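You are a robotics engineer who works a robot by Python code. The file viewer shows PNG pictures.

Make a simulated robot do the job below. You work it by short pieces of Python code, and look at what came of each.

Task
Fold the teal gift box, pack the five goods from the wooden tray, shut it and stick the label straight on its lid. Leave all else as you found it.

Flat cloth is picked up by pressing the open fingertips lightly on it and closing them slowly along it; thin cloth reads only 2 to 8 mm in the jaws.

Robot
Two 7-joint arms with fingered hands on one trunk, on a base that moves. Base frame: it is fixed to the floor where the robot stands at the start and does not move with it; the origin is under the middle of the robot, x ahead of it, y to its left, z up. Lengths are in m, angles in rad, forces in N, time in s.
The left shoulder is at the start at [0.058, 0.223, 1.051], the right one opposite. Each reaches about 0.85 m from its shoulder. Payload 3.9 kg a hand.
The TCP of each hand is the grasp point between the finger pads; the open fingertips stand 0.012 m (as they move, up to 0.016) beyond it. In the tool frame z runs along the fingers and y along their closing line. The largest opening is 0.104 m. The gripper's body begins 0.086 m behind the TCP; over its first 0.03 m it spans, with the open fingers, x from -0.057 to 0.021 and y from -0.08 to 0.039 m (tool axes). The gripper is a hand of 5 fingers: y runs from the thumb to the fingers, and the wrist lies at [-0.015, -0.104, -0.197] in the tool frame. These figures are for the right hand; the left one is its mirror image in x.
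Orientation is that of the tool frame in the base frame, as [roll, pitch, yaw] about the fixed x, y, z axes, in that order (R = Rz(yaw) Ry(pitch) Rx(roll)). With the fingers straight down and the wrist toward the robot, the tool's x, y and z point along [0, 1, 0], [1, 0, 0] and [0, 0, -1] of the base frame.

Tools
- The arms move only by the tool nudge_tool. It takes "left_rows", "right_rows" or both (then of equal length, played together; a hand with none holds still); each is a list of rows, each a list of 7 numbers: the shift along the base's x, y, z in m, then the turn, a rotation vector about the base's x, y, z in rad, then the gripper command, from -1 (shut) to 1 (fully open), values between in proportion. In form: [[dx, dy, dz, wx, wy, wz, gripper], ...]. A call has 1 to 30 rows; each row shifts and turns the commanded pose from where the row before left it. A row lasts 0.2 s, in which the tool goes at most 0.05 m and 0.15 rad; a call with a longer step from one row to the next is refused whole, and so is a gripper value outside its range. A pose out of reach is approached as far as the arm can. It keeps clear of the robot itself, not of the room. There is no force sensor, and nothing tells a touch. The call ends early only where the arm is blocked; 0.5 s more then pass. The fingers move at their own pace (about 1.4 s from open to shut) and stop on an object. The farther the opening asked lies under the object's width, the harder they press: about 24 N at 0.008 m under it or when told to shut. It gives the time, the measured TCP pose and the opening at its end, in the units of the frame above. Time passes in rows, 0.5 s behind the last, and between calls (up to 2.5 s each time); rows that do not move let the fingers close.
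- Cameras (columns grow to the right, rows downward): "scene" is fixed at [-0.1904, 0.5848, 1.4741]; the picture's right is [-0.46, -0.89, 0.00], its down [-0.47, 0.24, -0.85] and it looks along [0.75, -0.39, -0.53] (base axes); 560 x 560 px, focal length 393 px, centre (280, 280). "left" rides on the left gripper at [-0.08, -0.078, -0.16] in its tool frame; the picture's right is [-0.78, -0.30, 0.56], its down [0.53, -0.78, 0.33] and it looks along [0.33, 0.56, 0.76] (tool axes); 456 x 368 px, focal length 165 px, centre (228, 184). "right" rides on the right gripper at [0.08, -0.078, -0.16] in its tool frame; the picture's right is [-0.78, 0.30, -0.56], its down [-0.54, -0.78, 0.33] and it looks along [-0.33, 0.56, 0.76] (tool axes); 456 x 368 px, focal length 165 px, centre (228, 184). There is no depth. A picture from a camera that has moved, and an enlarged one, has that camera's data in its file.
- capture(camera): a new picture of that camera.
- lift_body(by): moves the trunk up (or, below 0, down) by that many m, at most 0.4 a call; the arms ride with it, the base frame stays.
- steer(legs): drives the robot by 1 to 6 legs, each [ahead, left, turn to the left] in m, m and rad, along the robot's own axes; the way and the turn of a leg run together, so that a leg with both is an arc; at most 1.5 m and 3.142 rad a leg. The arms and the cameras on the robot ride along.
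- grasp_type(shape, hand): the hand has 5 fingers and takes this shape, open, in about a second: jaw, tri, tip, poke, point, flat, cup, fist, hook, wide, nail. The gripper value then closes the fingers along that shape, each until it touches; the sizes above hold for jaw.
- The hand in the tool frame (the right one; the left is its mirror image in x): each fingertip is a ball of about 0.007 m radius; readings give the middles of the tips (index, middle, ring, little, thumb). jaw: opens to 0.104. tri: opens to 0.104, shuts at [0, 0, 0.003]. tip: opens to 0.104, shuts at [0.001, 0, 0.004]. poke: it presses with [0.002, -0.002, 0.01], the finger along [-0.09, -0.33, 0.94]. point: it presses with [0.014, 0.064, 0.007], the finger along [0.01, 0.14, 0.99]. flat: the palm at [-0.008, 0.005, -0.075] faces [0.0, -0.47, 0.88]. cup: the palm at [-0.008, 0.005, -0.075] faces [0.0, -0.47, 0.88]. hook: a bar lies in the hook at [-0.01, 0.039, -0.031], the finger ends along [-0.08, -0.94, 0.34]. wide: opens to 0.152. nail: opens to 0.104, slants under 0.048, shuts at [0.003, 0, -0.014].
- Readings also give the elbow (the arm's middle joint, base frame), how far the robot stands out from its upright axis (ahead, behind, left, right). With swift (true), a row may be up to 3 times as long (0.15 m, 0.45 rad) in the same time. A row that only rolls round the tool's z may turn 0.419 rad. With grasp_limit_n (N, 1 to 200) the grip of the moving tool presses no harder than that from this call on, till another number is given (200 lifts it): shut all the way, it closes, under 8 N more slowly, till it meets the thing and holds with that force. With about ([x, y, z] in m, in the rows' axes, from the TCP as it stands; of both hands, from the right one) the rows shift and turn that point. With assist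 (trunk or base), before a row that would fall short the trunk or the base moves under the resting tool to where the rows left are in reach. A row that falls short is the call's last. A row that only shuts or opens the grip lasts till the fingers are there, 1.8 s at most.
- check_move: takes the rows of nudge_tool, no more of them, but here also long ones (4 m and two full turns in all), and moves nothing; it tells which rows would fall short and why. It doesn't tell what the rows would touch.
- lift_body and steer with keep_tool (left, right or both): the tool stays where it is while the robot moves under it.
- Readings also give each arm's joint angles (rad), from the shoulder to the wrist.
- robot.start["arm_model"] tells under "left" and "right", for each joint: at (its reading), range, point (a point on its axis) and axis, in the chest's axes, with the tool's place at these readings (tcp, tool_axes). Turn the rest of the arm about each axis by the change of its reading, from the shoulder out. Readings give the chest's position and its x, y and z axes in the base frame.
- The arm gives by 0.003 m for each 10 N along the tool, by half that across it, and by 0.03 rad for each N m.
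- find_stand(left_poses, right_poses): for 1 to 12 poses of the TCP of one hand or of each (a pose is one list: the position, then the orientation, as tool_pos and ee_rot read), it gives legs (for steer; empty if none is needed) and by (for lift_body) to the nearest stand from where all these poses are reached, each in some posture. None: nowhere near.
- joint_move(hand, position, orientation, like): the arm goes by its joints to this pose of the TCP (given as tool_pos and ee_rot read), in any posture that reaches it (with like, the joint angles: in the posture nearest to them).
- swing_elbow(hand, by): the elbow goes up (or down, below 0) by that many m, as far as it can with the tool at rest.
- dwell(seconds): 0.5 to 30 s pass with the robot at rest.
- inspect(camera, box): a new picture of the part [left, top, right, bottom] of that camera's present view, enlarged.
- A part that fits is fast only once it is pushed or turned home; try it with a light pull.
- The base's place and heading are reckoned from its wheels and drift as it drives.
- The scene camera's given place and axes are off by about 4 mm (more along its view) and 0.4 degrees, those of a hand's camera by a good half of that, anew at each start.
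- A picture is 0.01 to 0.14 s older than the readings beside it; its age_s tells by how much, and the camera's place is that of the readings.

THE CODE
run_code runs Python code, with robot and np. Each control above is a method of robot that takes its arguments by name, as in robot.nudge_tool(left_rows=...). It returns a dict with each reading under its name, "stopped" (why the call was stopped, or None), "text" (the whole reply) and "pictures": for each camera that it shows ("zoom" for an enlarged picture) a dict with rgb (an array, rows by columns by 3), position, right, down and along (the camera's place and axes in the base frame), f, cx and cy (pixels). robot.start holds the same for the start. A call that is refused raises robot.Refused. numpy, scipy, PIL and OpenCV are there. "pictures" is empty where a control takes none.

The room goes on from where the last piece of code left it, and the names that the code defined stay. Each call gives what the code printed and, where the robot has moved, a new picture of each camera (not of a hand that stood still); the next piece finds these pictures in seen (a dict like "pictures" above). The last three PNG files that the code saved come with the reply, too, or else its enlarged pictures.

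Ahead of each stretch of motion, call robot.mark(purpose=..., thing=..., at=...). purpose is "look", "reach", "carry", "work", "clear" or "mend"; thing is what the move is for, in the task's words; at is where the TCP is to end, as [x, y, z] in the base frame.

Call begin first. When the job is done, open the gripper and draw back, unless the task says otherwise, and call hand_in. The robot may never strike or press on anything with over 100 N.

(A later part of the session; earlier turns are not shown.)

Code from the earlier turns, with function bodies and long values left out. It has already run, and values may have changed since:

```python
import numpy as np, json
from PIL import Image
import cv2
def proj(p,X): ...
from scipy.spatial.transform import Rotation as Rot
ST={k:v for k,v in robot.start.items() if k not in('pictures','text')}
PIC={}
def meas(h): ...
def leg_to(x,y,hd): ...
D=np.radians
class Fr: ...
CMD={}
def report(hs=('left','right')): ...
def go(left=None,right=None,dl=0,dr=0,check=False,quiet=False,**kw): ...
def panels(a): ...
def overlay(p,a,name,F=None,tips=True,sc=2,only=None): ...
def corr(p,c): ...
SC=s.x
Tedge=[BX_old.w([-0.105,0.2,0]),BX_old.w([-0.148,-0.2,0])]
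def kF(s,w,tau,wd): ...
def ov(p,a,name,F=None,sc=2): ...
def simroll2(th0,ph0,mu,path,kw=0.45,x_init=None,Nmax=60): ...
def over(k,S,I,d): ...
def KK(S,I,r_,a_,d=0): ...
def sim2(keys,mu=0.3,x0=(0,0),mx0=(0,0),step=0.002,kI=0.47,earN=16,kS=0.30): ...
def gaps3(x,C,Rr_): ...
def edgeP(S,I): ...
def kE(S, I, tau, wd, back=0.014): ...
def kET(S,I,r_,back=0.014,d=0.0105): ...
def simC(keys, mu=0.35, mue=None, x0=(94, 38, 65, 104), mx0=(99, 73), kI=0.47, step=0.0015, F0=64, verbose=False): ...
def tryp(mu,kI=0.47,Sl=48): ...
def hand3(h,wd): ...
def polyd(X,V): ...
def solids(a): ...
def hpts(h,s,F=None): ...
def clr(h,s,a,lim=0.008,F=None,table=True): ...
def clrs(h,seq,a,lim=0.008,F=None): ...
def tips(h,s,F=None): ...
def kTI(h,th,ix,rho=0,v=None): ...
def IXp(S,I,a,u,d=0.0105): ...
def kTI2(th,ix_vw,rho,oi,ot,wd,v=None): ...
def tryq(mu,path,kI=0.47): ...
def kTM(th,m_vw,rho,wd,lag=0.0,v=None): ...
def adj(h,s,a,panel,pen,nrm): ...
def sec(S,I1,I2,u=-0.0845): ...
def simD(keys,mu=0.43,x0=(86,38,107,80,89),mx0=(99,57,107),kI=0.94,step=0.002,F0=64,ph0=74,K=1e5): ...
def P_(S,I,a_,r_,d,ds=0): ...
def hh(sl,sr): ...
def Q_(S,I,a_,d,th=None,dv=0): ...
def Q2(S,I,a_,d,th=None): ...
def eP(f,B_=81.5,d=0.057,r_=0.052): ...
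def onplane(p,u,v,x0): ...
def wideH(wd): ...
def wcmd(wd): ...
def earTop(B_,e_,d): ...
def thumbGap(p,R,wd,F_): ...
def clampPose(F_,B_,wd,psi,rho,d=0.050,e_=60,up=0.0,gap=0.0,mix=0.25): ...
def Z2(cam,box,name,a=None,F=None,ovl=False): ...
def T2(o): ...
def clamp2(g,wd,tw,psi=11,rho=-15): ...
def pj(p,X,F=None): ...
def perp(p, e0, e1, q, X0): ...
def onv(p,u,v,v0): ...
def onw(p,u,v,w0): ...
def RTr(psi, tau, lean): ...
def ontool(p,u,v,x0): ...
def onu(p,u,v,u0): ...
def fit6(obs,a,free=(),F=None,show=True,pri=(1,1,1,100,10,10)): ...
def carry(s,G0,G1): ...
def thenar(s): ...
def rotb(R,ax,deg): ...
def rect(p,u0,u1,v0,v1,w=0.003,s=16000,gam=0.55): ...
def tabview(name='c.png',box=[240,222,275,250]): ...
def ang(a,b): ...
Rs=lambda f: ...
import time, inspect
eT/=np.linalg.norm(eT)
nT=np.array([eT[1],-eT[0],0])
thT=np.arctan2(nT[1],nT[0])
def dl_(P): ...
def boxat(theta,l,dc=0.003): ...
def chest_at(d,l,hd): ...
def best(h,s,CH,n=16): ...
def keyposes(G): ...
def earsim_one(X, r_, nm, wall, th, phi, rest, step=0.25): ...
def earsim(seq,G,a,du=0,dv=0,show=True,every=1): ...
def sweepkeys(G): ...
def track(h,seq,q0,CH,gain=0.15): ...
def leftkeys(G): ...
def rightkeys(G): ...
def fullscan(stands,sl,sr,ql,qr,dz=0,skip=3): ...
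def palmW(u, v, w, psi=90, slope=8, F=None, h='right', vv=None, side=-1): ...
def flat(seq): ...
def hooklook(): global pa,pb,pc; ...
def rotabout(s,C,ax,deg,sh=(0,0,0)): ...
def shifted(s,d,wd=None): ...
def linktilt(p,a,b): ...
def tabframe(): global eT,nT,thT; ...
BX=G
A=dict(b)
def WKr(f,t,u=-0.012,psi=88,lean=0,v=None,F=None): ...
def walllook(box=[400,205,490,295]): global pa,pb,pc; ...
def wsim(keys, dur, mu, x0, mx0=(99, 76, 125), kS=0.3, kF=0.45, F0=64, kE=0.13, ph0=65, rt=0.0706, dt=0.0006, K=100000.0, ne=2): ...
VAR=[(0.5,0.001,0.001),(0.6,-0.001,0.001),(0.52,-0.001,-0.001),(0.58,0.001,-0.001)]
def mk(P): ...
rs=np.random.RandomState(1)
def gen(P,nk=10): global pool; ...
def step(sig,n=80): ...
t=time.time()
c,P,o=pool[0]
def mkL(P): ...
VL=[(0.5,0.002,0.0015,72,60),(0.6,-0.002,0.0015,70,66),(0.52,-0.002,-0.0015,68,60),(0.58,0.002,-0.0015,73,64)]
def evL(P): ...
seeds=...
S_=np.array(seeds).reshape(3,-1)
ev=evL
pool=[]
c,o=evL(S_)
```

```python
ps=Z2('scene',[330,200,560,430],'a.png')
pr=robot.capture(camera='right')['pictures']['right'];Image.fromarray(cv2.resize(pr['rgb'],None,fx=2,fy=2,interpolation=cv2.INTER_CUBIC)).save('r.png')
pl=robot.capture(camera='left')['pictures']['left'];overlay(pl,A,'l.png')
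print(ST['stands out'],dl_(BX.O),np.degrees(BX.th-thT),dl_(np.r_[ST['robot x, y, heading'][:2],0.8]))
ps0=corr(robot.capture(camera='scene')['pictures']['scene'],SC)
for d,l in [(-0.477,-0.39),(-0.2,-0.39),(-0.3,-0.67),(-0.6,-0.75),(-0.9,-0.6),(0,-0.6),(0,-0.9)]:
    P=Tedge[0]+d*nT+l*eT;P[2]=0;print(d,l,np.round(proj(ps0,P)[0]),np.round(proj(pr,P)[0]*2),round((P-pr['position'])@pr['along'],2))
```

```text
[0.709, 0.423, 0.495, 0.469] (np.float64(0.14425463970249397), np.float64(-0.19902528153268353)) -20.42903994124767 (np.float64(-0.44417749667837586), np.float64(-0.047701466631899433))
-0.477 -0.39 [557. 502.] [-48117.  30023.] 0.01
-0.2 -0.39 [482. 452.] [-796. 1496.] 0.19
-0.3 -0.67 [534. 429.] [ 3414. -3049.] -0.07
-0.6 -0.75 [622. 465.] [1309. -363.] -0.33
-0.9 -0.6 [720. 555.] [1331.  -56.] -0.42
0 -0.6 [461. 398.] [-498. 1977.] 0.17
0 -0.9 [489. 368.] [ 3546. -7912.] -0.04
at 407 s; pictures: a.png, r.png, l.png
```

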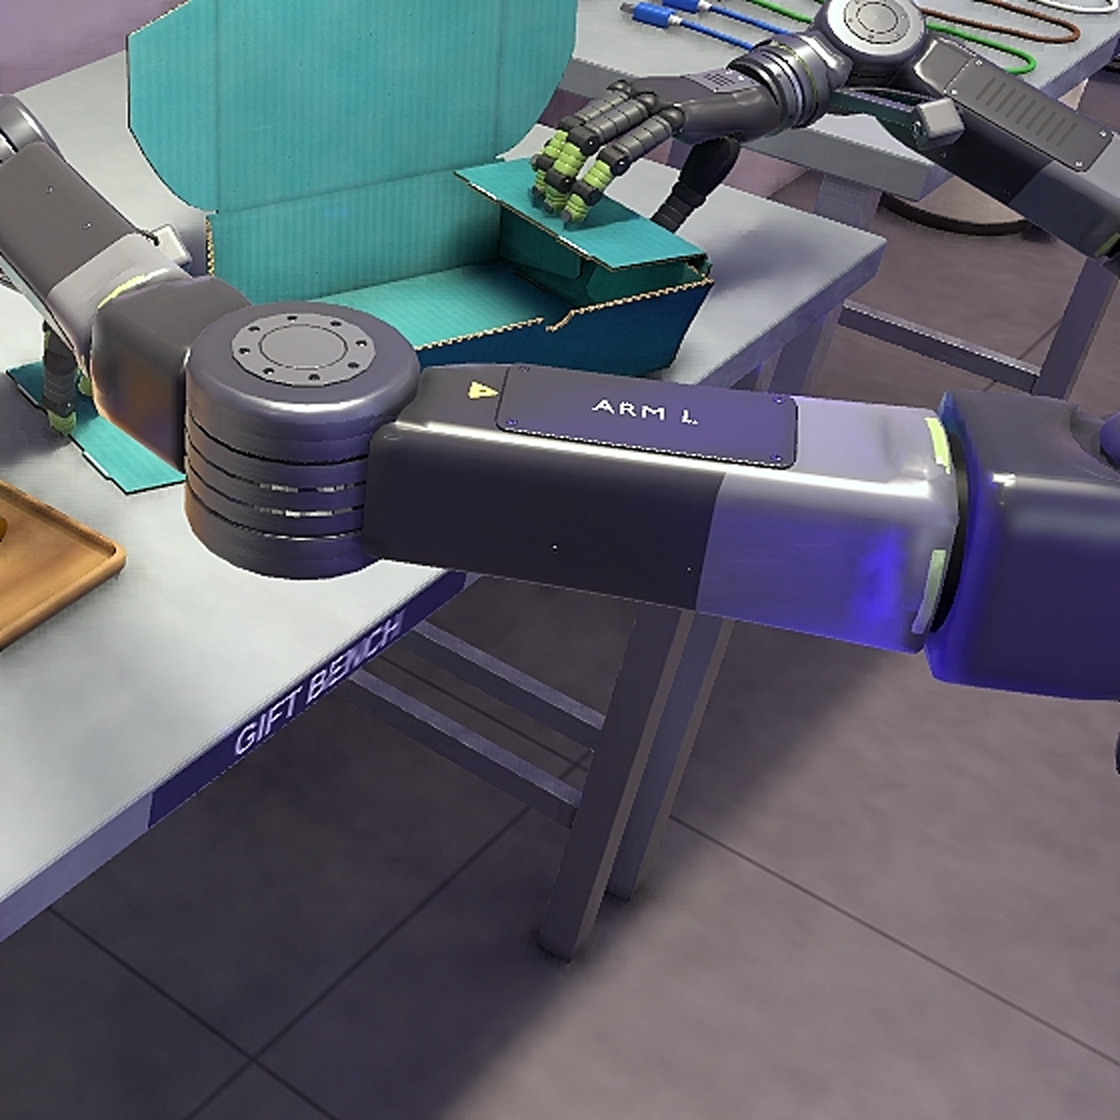

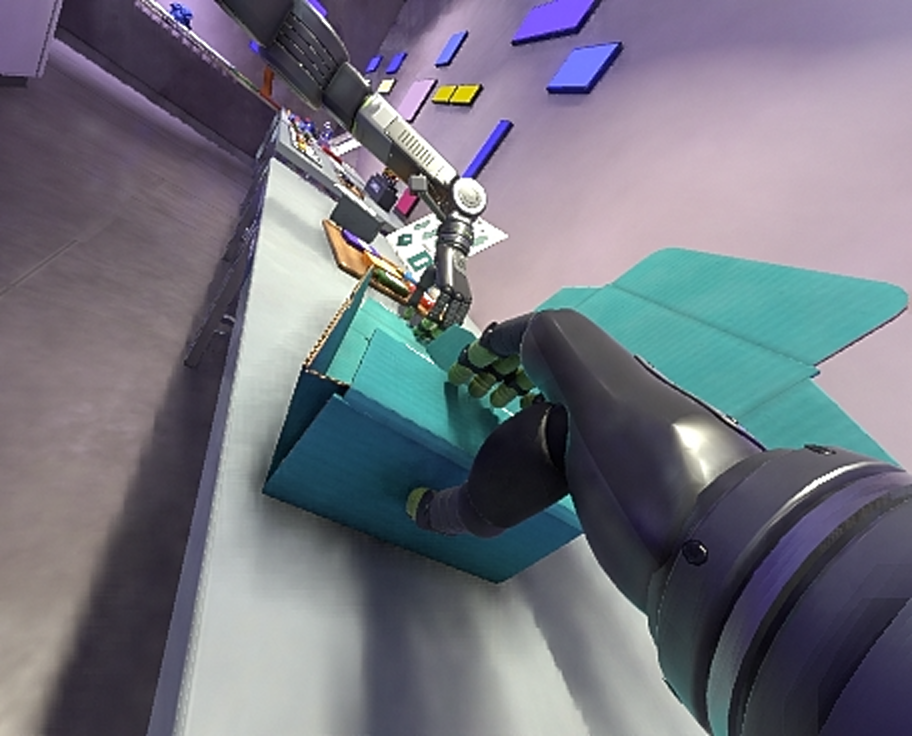

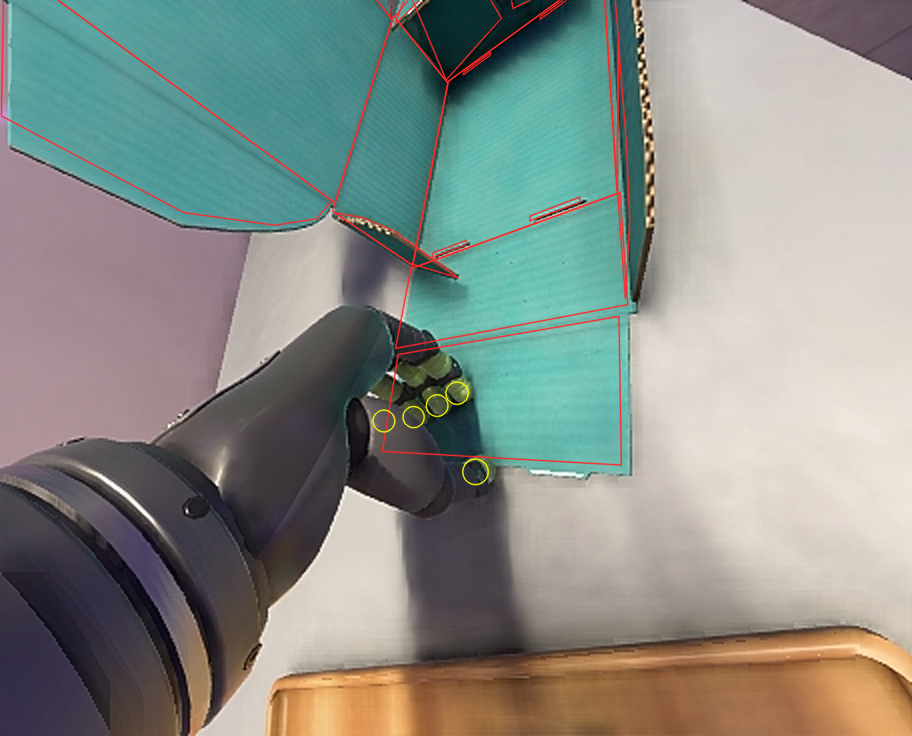

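```python
import inspect as _insp
p=robot.capture(camera='scene')
print(p['text'][:3000])
```

```text
taken
at 407 s; pictures: none, as the robot has not moved
```

```python
from PIL import Image
ims=[]
for c in ['scene','left','right']:
    r=robot.capture(camera=c); pic=r['pictures'][c]; PIC[c]=pic
    im=Image.fromarray(pic['rgb']); im=im.resize((im.width*2,im.height*2),Image.LANCZOS); im.save(f'/tmp/{c}.png')
report()
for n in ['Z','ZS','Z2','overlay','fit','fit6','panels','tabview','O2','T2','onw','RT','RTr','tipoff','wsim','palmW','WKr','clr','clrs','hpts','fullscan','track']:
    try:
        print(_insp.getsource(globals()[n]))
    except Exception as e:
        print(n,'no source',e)
```

```text
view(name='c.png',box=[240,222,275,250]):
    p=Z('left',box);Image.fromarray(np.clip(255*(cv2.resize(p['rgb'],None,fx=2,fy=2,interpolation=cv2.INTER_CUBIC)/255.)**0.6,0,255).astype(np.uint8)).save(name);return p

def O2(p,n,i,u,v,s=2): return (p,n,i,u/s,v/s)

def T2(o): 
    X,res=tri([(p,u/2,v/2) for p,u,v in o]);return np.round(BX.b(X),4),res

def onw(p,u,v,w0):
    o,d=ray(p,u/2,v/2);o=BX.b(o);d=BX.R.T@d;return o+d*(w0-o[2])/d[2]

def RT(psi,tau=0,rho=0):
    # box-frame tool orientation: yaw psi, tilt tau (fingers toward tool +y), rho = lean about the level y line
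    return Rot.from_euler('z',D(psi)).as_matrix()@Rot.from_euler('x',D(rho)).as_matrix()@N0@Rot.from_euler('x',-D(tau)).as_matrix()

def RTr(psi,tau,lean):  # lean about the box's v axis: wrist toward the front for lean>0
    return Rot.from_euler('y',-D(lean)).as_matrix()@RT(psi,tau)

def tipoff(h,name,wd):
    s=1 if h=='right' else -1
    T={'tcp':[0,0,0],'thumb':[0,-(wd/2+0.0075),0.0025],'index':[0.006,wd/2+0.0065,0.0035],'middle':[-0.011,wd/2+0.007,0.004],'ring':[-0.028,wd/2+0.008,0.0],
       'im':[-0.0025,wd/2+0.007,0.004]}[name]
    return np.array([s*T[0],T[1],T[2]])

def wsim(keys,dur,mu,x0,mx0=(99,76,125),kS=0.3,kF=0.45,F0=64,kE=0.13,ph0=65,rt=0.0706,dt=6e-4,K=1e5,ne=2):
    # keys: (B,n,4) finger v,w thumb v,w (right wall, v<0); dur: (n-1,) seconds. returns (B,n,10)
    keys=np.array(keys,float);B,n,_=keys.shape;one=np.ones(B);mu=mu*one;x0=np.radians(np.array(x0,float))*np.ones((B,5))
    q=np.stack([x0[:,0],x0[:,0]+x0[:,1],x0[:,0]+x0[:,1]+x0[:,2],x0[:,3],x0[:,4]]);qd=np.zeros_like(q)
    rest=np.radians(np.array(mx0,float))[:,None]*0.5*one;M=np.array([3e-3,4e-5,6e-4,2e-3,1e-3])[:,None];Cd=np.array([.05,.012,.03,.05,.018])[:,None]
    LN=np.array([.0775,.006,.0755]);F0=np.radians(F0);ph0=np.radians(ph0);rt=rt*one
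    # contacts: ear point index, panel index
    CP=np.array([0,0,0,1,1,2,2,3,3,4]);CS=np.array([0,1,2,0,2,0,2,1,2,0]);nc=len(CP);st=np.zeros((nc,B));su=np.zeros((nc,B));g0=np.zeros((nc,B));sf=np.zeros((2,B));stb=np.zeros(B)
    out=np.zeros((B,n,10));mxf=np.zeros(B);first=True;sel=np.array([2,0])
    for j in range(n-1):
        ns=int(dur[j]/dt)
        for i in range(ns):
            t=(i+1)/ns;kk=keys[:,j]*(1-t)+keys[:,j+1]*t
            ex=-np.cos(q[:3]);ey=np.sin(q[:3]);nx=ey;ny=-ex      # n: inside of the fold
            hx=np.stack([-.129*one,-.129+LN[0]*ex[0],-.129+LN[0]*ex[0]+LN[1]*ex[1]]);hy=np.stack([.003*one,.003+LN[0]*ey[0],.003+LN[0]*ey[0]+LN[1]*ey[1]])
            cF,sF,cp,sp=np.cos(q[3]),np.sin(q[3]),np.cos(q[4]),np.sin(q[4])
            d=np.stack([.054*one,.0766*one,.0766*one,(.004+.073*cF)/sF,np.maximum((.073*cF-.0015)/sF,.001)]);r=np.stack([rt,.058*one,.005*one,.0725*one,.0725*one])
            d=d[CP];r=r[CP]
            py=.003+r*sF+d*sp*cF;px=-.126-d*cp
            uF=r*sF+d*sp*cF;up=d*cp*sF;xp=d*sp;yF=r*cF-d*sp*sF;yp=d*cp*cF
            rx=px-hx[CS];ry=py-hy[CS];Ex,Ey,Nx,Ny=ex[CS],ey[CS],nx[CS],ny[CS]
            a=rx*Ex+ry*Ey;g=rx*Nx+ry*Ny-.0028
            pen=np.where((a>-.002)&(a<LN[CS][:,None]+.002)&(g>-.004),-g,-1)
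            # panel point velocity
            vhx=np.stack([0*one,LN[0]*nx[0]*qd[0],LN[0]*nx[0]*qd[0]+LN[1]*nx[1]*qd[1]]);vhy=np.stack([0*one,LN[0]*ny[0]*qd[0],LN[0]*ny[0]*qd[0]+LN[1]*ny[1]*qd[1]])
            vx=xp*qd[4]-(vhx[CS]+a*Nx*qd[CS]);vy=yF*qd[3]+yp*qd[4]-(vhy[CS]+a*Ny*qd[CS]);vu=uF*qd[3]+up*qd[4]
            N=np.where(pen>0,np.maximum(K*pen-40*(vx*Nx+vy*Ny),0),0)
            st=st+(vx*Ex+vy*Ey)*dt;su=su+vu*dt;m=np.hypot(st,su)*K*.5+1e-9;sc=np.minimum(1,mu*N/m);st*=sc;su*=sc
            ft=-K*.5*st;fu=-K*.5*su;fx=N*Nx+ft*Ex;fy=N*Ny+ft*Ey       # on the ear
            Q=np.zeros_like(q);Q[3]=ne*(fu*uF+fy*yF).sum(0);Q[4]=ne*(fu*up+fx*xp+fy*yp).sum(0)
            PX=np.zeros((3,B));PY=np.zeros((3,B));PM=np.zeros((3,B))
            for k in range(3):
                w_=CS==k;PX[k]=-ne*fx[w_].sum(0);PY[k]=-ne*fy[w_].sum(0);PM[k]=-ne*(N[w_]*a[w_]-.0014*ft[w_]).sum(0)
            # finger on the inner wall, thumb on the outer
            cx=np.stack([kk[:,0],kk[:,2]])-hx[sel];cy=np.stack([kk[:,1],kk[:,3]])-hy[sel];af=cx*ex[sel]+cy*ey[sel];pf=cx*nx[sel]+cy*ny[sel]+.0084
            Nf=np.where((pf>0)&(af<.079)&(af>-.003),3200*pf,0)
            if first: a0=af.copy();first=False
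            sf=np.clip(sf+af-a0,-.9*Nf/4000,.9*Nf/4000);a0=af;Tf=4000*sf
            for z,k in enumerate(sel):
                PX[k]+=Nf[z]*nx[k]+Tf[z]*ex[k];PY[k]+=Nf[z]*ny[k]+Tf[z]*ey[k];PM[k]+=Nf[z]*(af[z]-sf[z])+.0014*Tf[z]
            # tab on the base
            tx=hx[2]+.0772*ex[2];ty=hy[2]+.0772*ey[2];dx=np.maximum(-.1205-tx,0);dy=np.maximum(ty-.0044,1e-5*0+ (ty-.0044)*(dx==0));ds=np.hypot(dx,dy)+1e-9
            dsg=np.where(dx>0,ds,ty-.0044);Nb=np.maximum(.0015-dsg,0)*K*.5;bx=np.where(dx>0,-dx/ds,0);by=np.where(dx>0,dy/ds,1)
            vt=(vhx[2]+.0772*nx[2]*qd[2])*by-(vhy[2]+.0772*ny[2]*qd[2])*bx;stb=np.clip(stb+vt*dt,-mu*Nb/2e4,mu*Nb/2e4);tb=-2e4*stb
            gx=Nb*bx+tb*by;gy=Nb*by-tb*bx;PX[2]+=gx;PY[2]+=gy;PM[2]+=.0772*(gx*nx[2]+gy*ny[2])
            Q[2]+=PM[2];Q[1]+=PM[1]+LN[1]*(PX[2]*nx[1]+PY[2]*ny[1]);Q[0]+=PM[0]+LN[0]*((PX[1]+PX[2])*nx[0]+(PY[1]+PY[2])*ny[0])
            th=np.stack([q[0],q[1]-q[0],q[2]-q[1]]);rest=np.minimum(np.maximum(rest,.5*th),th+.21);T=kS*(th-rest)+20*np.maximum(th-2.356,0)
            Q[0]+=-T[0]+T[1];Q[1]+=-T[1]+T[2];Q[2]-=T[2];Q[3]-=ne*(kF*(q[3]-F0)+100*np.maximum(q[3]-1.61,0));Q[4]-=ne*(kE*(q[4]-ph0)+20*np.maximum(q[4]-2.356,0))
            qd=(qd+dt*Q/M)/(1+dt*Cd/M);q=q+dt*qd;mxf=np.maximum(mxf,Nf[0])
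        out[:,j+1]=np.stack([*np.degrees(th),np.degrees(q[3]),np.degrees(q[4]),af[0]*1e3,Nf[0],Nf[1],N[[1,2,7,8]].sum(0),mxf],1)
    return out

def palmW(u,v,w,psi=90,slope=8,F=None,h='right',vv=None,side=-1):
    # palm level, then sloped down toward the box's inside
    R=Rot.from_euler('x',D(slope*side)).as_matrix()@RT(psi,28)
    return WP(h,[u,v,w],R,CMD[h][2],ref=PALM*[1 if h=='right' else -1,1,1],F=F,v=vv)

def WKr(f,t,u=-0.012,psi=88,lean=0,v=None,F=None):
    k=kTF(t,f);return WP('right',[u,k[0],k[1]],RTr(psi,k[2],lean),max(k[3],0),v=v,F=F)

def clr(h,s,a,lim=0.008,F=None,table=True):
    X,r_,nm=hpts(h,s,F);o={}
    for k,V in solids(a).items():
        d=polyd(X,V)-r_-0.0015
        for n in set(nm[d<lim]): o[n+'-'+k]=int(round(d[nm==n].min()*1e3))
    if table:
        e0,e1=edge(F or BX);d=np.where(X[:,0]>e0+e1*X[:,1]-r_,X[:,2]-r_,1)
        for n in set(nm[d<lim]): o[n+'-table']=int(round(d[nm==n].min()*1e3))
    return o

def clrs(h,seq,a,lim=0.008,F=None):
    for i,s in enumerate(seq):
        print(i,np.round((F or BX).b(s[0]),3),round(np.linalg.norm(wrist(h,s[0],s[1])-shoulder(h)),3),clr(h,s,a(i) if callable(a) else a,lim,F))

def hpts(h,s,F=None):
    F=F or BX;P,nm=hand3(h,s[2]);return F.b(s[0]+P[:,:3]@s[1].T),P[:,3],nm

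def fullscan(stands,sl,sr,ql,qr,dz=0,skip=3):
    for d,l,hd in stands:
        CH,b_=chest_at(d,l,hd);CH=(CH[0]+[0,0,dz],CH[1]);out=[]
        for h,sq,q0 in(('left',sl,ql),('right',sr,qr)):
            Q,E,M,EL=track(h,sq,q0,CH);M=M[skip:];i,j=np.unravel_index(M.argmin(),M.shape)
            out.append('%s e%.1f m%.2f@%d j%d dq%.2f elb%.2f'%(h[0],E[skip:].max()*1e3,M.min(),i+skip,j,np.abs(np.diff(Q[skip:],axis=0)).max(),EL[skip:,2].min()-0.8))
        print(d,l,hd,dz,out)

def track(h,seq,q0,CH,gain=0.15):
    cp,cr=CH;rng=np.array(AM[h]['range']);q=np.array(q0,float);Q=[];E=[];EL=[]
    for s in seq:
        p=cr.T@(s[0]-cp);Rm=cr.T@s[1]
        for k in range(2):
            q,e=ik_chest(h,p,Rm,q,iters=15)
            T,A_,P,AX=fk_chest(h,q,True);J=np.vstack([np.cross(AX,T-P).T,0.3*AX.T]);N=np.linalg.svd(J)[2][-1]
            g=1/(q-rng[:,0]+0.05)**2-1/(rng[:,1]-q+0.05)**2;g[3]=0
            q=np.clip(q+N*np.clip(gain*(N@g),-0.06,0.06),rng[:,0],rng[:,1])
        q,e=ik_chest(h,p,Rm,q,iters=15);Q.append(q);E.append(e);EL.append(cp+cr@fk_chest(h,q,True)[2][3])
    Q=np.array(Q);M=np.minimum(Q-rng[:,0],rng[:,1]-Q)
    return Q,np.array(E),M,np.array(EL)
at 407 s; pictures: scene.png, left.png, right.png
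```

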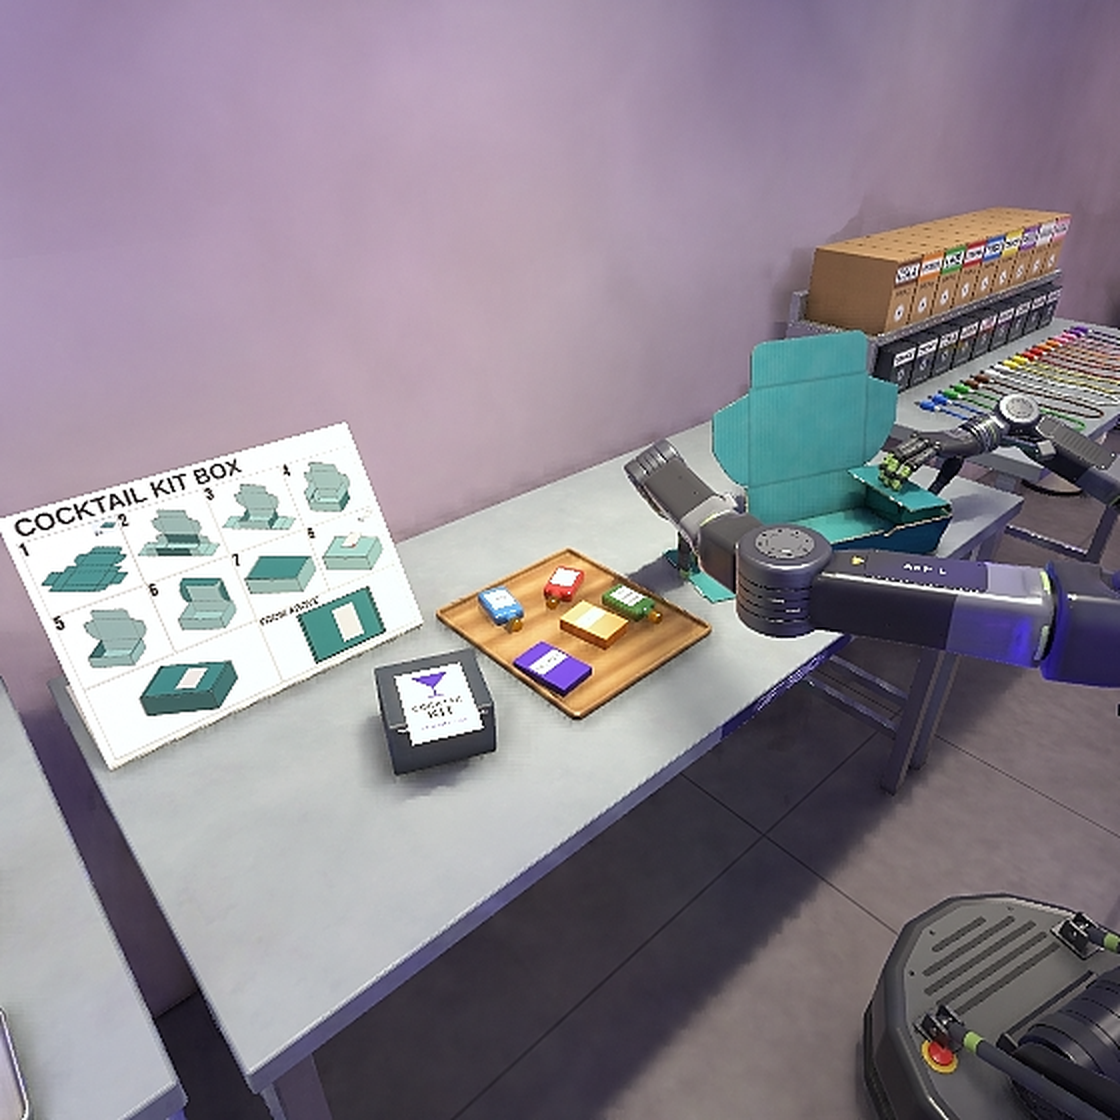

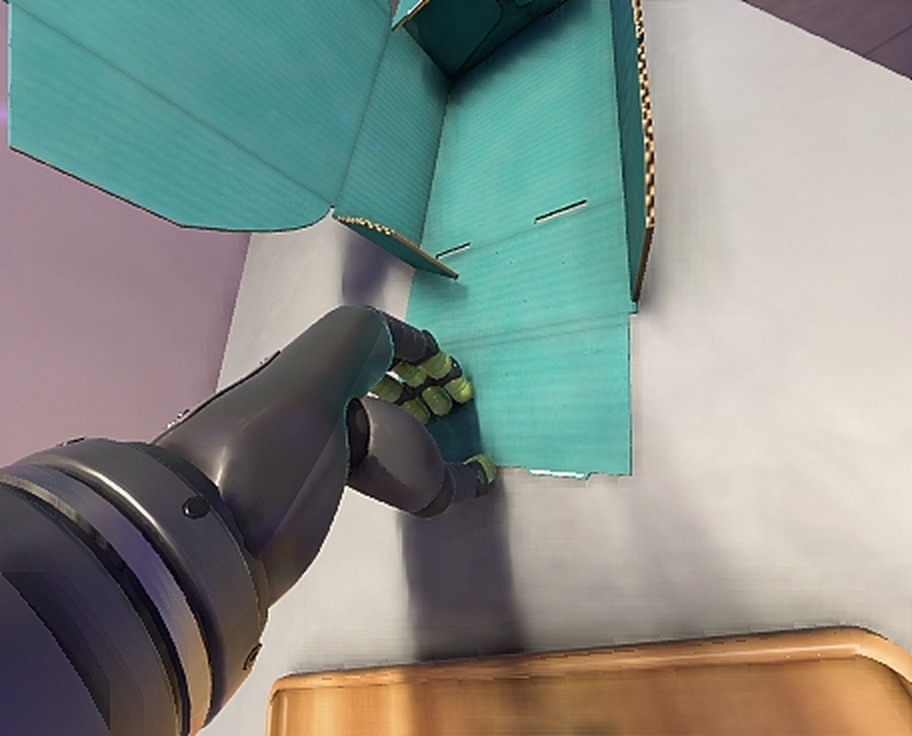

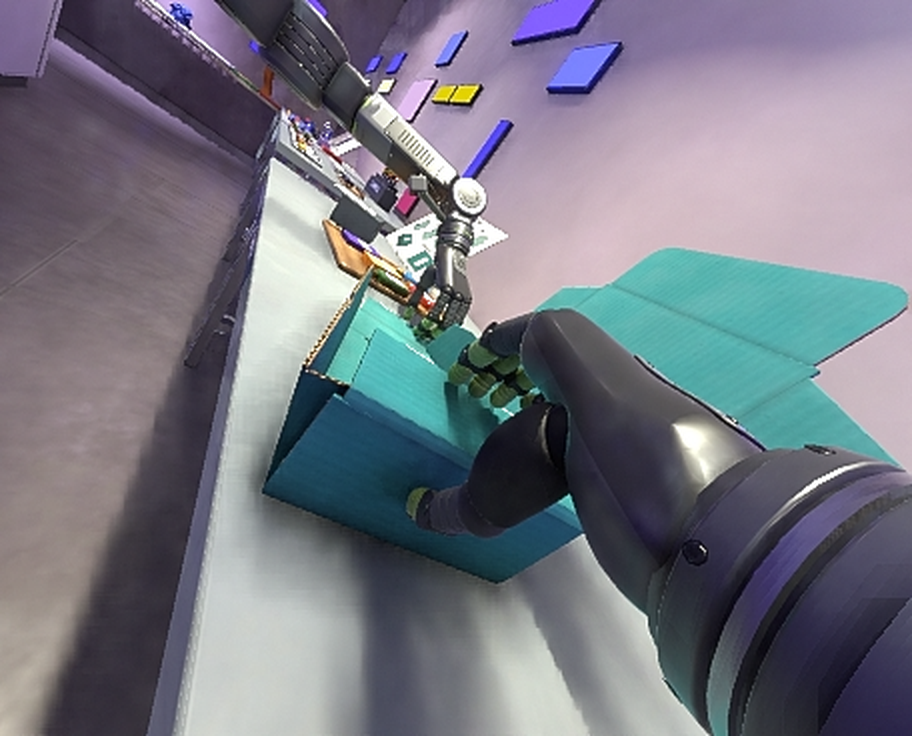

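```python
report()
for h in('left','right'):
    p,R=meas(h);print(h,'meas',np.round(BX.b(p),4),'cmd',np.round(BX.b(CMD[h][0]),4),CMD[h][2],'drot',np.round(np.degrees(Rot.from_matrix(BX.R.T@R@CMD[h][1].T@BX.R).as_rotvec()),2))
print([k for k in ST])
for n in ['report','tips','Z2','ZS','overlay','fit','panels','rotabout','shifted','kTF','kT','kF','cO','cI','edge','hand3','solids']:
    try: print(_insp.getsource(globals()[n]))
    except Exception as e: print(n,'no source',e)
```

```text
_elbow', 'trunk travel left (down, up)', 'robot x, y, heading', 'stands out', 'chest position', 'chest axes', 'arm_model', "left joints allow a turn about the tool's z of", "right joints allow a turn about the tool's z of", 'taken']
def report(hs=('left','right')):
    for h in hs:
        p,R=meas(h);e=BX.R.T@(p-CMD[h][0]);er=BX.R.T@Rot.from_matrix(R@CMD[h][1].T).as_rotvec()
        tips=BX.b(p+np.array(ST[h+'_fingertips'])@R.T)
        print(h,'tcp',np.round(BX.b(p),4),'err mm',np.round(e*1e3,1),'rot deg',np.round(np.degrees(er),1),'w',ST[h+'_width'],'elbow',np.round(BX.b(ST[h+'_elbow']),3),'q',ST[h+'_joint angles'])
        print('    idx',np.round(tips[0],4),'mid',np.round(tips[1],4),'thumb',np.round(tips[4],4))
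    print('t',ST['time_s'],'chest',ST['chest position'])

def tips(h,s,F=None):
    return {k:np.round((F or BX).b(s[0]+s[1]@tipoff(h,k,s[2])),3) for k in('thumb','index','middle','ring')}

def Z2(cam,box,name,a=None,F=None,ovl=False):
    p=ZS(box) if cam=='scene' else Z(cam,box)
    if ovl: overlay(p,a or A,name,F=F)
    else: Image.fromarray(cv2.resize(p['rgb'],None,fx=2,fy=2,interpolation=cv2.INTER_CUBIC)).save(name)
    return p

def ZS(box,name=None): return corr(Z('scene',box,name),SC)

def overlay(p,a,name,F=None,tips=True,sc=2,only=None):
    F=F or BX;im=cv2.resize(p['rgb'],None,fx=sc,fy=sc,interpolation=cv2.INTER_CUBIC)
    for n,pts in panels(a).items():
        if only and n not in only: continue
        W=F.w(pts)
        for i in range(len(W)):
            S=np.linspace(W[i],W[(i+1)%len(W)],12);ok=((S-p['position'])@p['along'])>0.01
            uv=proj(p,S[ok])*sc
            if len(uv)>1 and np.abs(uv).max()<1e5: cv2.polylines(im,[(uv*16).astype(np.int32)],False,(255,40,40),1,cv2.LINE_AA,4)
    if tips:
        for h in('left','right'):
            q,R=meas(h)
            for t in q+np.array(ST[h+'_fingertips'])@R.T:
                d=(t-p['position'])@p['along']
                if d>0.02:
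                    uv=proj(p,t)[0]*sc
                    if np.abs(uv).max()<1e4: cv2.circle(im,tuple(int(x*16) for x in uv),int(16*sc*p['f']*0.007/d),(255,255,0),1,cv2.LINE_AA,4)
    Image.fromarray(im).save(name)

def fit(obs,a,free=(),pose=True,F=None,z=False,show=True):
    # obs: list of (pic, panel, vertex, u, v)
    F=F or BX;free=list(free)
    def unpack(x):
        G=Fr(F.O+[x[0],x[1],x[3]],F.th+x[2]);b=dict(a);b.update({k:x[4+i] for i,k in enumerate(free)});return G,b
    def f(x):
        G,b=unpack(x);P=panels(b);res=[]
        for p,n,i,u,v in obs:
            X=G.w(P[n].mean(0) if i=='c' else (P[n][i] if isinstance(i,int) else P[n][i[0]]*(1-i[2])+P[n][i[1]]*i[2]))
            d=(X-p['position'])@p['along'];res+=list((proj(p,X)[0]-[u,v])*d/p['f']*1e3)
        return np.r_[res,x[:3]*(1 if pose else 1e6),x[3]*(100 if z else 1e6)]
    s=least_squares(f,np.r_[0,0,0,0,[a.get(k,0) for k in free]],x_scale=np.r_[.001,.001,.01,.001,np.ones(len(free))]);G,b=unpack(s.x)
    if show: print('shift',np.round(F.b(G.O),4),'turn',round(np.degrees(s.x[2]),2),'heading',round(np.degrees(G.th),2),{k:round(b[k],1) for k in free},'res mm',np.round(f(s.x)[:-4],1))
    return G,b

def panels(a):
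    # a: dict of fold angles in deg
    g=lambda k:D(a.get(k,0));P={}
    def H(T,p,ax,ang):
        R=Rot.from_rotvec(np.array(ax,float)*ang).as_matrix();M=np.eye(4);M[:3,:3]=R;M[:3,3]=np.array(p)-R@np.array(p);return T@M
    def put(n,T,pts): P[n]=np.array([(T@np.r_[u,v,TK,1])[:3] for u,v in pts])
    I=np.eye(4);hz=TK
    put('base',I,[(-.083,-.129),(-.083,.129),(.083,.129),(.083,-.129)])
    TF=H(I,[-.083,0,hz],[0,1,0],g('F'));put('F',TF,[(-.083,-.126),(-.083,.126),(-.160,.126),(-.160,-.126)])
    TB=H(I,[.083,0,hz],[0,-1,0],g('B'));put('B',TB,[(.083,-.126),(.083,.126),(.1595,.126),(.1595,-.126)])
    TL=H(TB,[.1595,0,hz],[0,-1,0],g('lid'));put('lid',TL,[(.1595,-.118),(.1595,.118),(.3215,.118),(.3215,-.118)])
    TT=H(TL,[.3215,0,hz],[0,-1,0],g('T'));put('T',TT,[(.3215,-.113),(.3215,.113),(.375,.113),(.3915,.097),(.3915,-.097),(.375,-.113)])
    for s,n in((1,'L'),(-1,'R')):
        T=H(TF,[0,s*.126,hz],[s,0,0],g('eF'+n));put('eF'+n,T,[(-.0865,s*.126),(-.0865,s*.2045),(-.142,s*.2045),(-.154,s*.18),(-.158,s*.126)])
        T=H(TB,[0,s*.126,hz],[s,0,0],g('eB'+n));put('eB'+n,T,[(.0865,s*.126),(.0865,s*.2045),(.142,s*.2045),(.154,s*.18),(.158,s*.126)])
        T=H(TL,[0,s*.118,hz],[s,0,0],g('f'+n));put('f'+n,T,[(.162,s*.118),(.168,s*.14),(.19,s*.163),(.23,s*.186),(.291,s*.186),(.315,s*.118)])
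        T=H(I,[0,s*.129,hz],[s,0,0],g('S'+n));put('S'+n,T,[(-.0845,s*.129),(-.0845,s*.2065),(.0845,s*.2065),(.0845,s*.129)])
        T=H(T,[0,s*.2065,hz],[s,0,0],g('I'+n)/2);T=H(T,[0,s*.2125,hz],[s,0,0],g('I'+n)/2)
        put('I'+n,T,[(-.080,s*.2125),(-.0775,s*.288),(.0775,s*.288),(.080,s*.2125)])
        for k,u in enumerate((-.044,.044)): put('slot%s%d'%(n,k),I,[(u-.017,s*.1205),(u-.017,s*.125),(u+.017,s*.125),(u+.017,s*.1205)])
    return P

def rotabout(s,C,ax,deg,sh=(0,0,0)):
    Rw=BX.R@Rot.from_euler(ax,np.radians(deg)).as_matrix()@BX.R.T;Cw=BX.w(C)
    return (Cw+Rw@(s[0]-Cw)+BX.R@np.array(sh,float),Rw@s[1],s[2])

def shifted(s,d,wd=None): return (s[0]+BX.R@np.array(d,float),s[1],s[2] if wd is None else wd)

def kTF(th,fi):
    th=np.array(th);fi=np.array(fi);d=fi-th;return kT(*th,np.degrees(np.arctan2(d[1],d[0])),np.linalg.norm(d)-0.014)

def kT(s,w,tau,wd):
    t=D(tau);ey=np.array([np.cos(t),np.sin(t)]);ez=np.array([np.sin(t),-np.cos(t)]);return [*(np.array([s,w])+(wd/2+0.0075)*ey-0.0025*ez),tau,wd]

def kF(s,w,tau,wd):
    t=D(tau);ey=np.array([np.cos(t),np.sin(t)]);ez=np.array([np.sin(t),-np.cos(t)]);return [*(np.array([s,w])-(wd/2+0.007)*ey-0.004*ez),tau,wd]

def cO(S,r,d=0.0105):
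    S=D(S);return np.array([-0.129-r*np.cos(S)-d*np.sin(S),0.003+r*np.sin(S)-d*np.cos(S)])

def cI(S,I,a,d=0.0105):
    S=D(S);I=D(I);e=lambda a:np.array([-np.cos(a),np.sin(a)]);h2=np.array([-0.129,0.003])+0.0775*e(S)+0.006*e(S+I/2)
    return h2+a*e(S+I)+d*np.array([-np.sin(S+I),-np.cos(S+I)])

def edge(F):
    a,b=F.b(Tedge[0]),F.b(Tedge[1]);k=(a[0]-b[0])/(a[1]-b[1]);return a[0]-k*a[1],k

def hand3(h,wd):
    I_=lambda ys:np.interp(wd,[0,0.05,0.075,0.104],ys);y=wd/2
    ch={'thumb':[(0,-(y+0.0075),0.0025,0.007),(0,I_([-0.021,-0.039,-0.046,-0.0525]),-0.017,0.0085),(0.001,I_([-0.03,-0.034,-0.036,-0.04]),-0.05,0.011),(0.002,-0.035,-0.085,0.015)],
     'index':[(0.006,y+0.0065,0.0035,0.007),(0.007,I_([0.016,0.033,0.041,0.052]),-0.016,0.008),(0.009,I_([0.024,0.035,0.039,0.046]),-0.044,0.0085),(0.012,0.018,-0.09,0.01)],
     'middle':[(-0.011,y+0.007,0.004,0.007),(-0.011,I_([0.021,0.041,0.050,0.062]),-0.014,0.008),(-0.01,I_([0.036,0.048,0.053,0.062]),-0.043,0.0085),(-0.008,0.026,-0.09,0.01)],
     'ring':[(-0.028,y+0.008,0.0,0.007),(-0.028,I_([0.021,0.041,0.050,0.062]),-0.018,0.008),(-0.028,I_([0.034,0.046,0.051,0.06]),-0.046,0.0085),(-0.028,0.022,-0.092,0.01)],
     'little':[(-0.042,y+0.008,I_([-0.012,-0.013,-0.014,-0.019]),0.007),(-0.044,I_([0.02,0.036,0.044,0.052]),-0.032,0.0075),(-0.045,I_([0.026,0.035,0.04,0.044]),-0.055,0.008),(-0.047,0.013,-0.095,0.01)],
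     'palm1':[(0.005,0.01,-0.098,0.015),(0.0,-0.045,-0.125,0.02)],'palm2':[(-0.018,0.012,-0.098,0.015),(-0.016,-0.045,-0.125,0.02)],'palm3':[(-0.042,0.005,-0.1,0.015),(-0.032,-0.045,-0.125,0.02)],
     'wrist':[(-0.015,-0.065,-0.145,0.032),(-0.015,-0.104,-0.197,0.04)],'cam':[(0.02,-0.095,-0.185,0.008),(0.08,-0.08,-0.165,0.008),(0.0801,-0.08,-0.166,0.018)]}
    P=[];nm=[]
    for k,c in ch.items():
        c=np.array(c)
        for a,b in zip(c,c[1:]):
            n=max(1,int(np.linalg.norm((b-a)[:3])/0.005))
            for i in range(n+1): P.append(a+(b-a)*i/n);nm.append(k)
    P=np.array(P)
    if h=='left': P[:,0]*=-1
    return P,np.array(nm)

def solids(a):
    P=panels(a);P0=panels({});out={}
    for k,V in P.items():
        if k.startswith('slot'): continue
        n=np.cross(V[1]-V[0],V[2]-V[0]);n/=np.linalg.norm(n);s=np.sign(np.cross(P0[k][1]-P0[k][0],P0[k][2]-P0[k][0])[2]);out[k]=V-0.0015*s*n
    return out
at 407 s; pictures: none, as the robot has not moved
```

```python
report()
for h in('left','right'):
    p,R=meas(h);print(h,'cmd',np.round(BX.b(CMD[h][0]),4),CMD[h][2])
A.update(F=75,B=75,SR=81,IR=97,eFR=89,eBR=89)
print(A)
pS=Z2('scene',[320,150,500,330],'a.png',ovl=True)
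pL=Z2('left',[130,0,380,250],'b.png',ovl=True)
pR=Z2('right',[110,110,310,310],'c.png',ovl=True)
```

```text
left tcp [0.0063 0.2751 0.0143] err mm [-0.3 -1.5  8.8] rot deg [-0.6 -0.1  0.2] w 0.0343 elbow [-0.339  0.39   0.223] q [1.604, 0.735, -1.442, 0.948, 2.037, -1.197, -1.082]
    idx [0.0124 0.2511 0.0108] mid [0.0273 0.2582 0.0102] thumb [-0.006   0.2968  0.0104]
right tcp [-0.0201 -0.1122  0.0766] err mm [-2.1 -1.2  0.8] rot deg [ 0.1  0.3 -0.1] w 0.0655 elbow [-0.28  -0.428  0.093] q [1.068, 0.576, -0.606, 1.337, 1.979, -1.22, -1.082]
    idx [-0.0242 -0.0784  0.0962] mid [-0.0081 -0.078   0.0968] thumb [-0.0213 -0.144   0.0496]
t 406.9 chest [0.0272, -0.3828, 1.0582]
left cmd [0.0066 0.2765 0.0055] 0.035
right cmd [-0.018  -0.1111  0.0758] 0.06540403012442125
{'F': 75, 'B': 75, 'lid': np.float64(2.3696017783477212), 'T': np.float64(-1.4855321027644564), 'eBR': 89, 'eFR': 89, 'SR': 81, 'IR': 97, 'eBL': np.float64(57.47405147828751), 'eFL': np.float64(-0.29681158883120395)}
at 407 s; pictures: a.png, b.png, c.png
```

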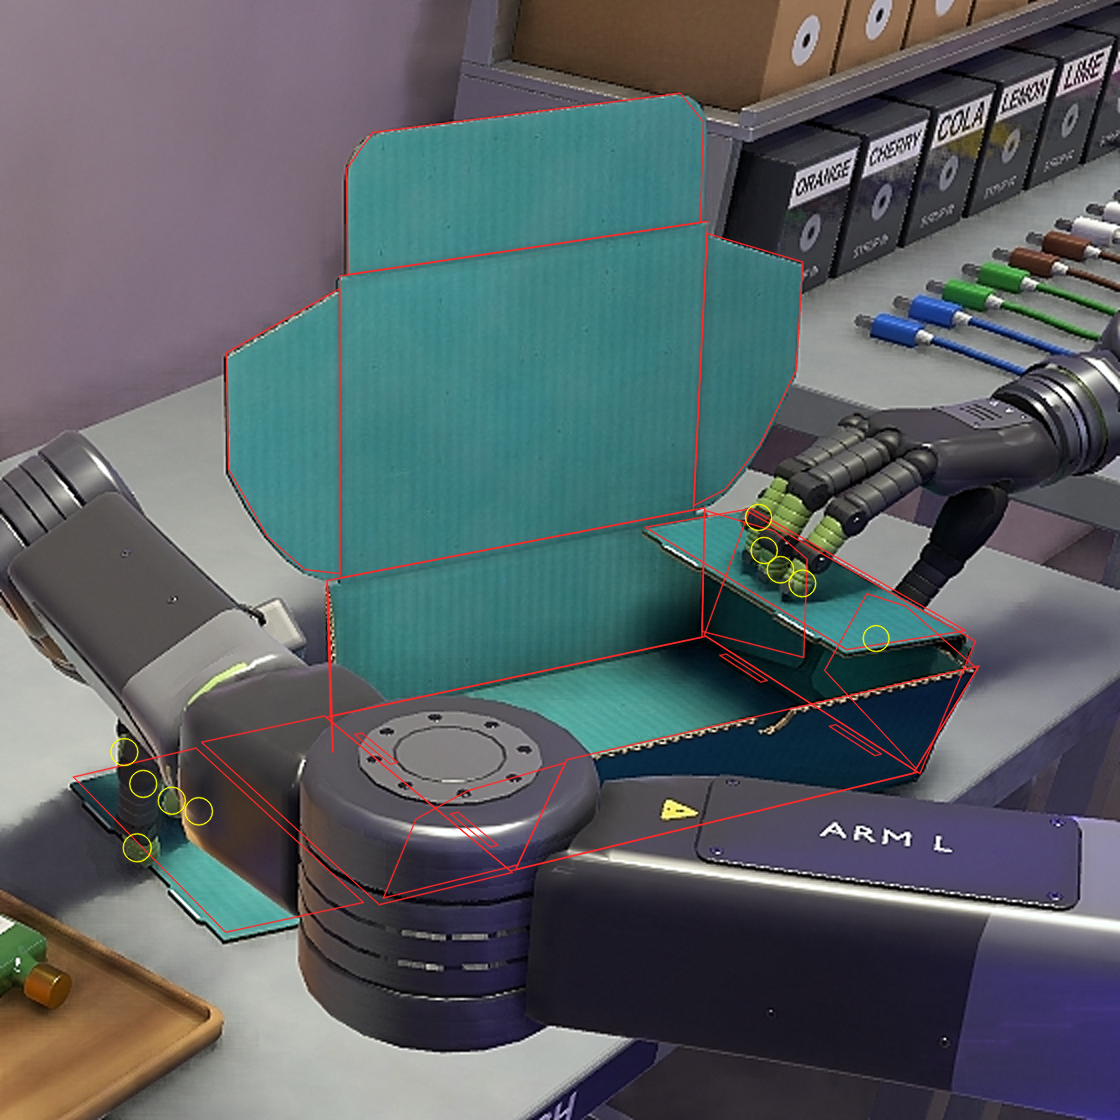

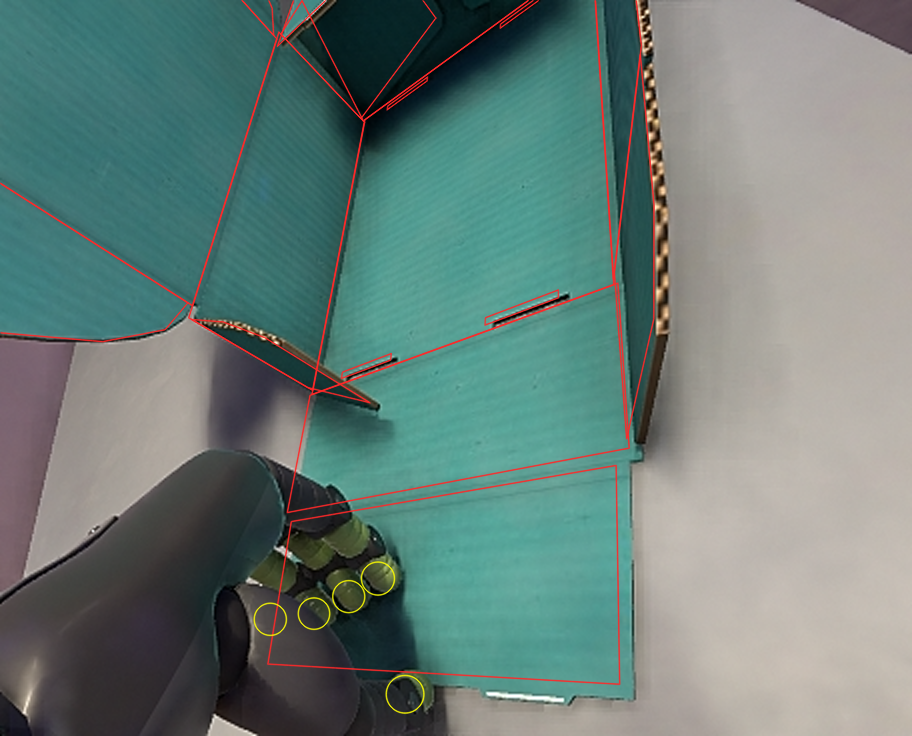

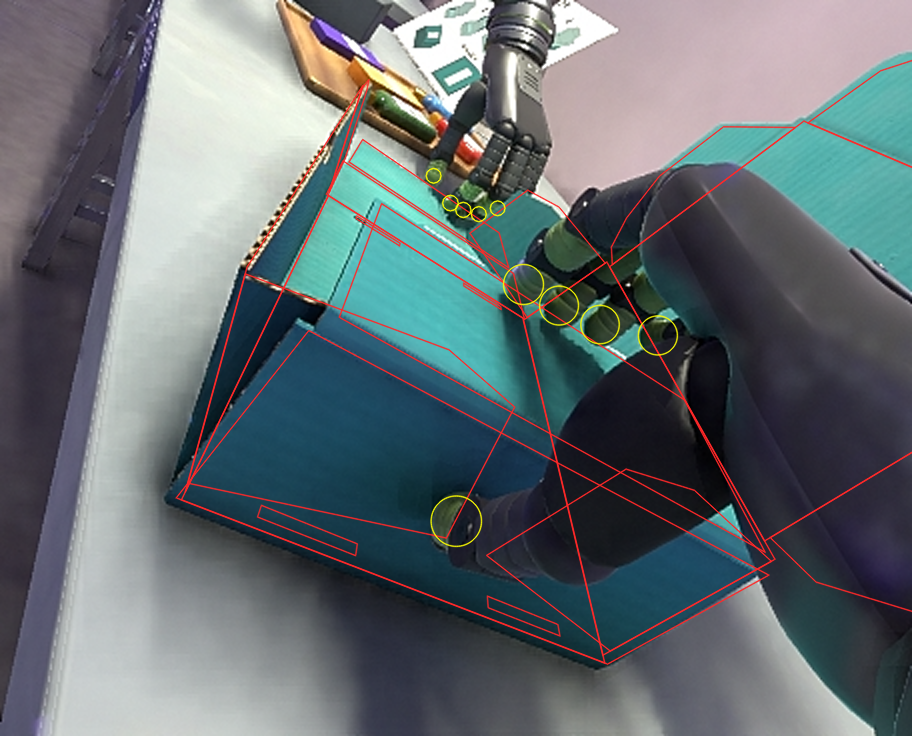

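```python
f0=np.array([-0.078,0.0975]);t0=np.array([-0.1445,0.0496])
K=[]
for fv in(-0.078,-0.09,-0.10):
    K.append([[fv,0.0975-dz,t0[0],t0[1]-dz] for dz in(0,0,0.003,0.006,0.009,0.012,0.016)])
o=wsim(np.array(K),[.3]*6,0.45,(81,40,57,75,89),kF=0.7,F0=64)
np.set_printoptions(suppress=True,linewidth=150)
for x in o: print(np.round(x[1:],1))
def rideto(theta,d,l):
    O=Tedge[0]+d*nT+l*eT;O[2]=BX.O[2];G=Fr(O,thT+D(theta))
    x0,y0,h0=ST['robot x, y, heading'];b=G.w(BX.b(np.array([x0,y0,0.8])));hd=h0+G.th-BX.th
    return G,b,hd,leg_to(b[0],b[1],hd)
G1,b1,hd1,leg=rideto(12,0.093,-0.199)
print(dl_(b1),np.degrees(hd1),leg,ST['stands out'])
P=panels(A)
for n,i in(('IL',1),('SL',1),('base',1),('base',0),('SR',1),('IL',2)): print(n,i,np.round(dl_(G1.w(P[n][i])),3))
for h in('left','right'): print(h,np.round(dl_(G1.w(BX.b(ST[h+'_elbow']))),3))
```

```text
[[80.5 32.4 62.9 78.4 87.3 62.2  1.3  2.5  3.8 24.3]
 [80.7 29.4 67.3 78.5 87.4 61.8  5.7  0.4 14.8 24.3]
 [81.  26.4 71.7 78.5 87.5 61.4 10.   0.  26.  24.3]
 [81.3 23.6 75.8 78.6 87.6 61.2 14.6  0.  38.  24.3]
 [81.6 20.7 80.  78.7 87.7 61.  19.1  0.  50.1 24.3]
 [81.9 22.5 82.1 79.9 87.9 60.5 17.8  0.  46.2 24.3]]
[[80.6 31.9 62.2 78.1 87.3 50.3  1.5  2.2  3.6 21.9]
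 [80.8 29.1 66.4 78.1 87.4 49.8  6.9  0.1 14.9 21.9]
 [81.1 26.2 70.8 78.2 87.5 49.4 12.3  0.  26.4 21.9]
 [81.3 23.5 74.8 78.3 87.5 49.1 18.   0.  38.5 21.9]
 [81.6 20.9 78.7 78.4 87.6 49.  23.7  0.  50.8 23.7]
 [82.  21.3 82.5 79.5 87.9 48.6 24.3  0.  51.8 27.1]]
[[80.8 30.9 61.6 77.6 87.3 40.4  2.1  1.8  4.3 19. ]
 [81.  28.5 65.4 77.6 87.3 39.9  8.6  0.  15.3 19. ]
 [81.2 25.8 69.4 77.7 87.4 39.4 15.1  0.  26.5 19. ]
 [81.4 23.5 72.9 77.8 87.5 39.2 21.8  0.  38.2 21.8]
 [81.6 21.2 76.4 77.9 87.6 39.  28.6  0.  50.  28.6]
 [81.9 18.2 81.  78.  87.7 38.9 37.6  0.  66.2 37.6]]
(np.float64(-0.48481791693802917), np.float64(-0.3868236698269899)) 32.658223059300006 [-0.049713693987190465, -0.342562092269979, 0.5659935202355204] [0.709, 0.423, 0.495, 0.469]
IL 1 [-0.043  0.067]
SL 1 [-0.033 -0.015]
base 1 [-0.015 -0.09 ]
base 0 [ 0.039 -0.342]
SR 1 [ 0.04  -0.355]
IL 2 [0.109 0.099]
left [-0.319  0.113]
right [-0.092 -0.675]
at 407 s; pictures: none, as the robot has not moved
```

```python
sl=[shifted(CMD['left'],(0,-0.001,0.0015)),shifted(CMD['left'],(0,-0.001,0.003))]
sr=[shifted(CMD['right'],(0,0,-0.003)),shifted(CMD['right'],(0,0,-0.0055))]
robot.mark(purpose='work',thing='teal gift box: turn it so that the left side panel overhangs the table edge',at=[float(x) for x in carry(sl[-1],BX,G1)[0]])
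go(left=sl,right=sr)
pR=Z2('right',[110,110,310,310],'c.png',ovl=True)
```

```text
left tcp [0.0056 0.2762 0.0149] err mm [-1.   0.7  6.4] rot deg [-0.3 -0.1  0.4] w 0.0337 elbow [-0.336  0.39   0.221] q [1.607, 0.735, -1.442, 0.948, 2.033, -1.199, -1.077]
    idx [0.0122 0.2506 0.0103] mid [0.0267 0.2594 0.0107] thumb [-0.0067  0.298   0.0112]
right tcp [-0.0196 -0.1127  0.0717] err mm [-1.6 -1.6  1.4] rot deg [ 0.1  0.2 -0.1] w 0.0642 elbow [-0.279 -0.427  0.089] q [1.056, 0.576, -0.604, 1.34, 1.979, -1.218, -1.093]
    idx [-0.0244 -0.0772  0.0923] mid [-0.0069 -0.0777  0.0933] thumb [-0.0209 -0.1426  0.0456]
t 407.8 chest [0.0276, -0.3826, 1.0581]
at 408 s; pictures: scene, right, c.png
```

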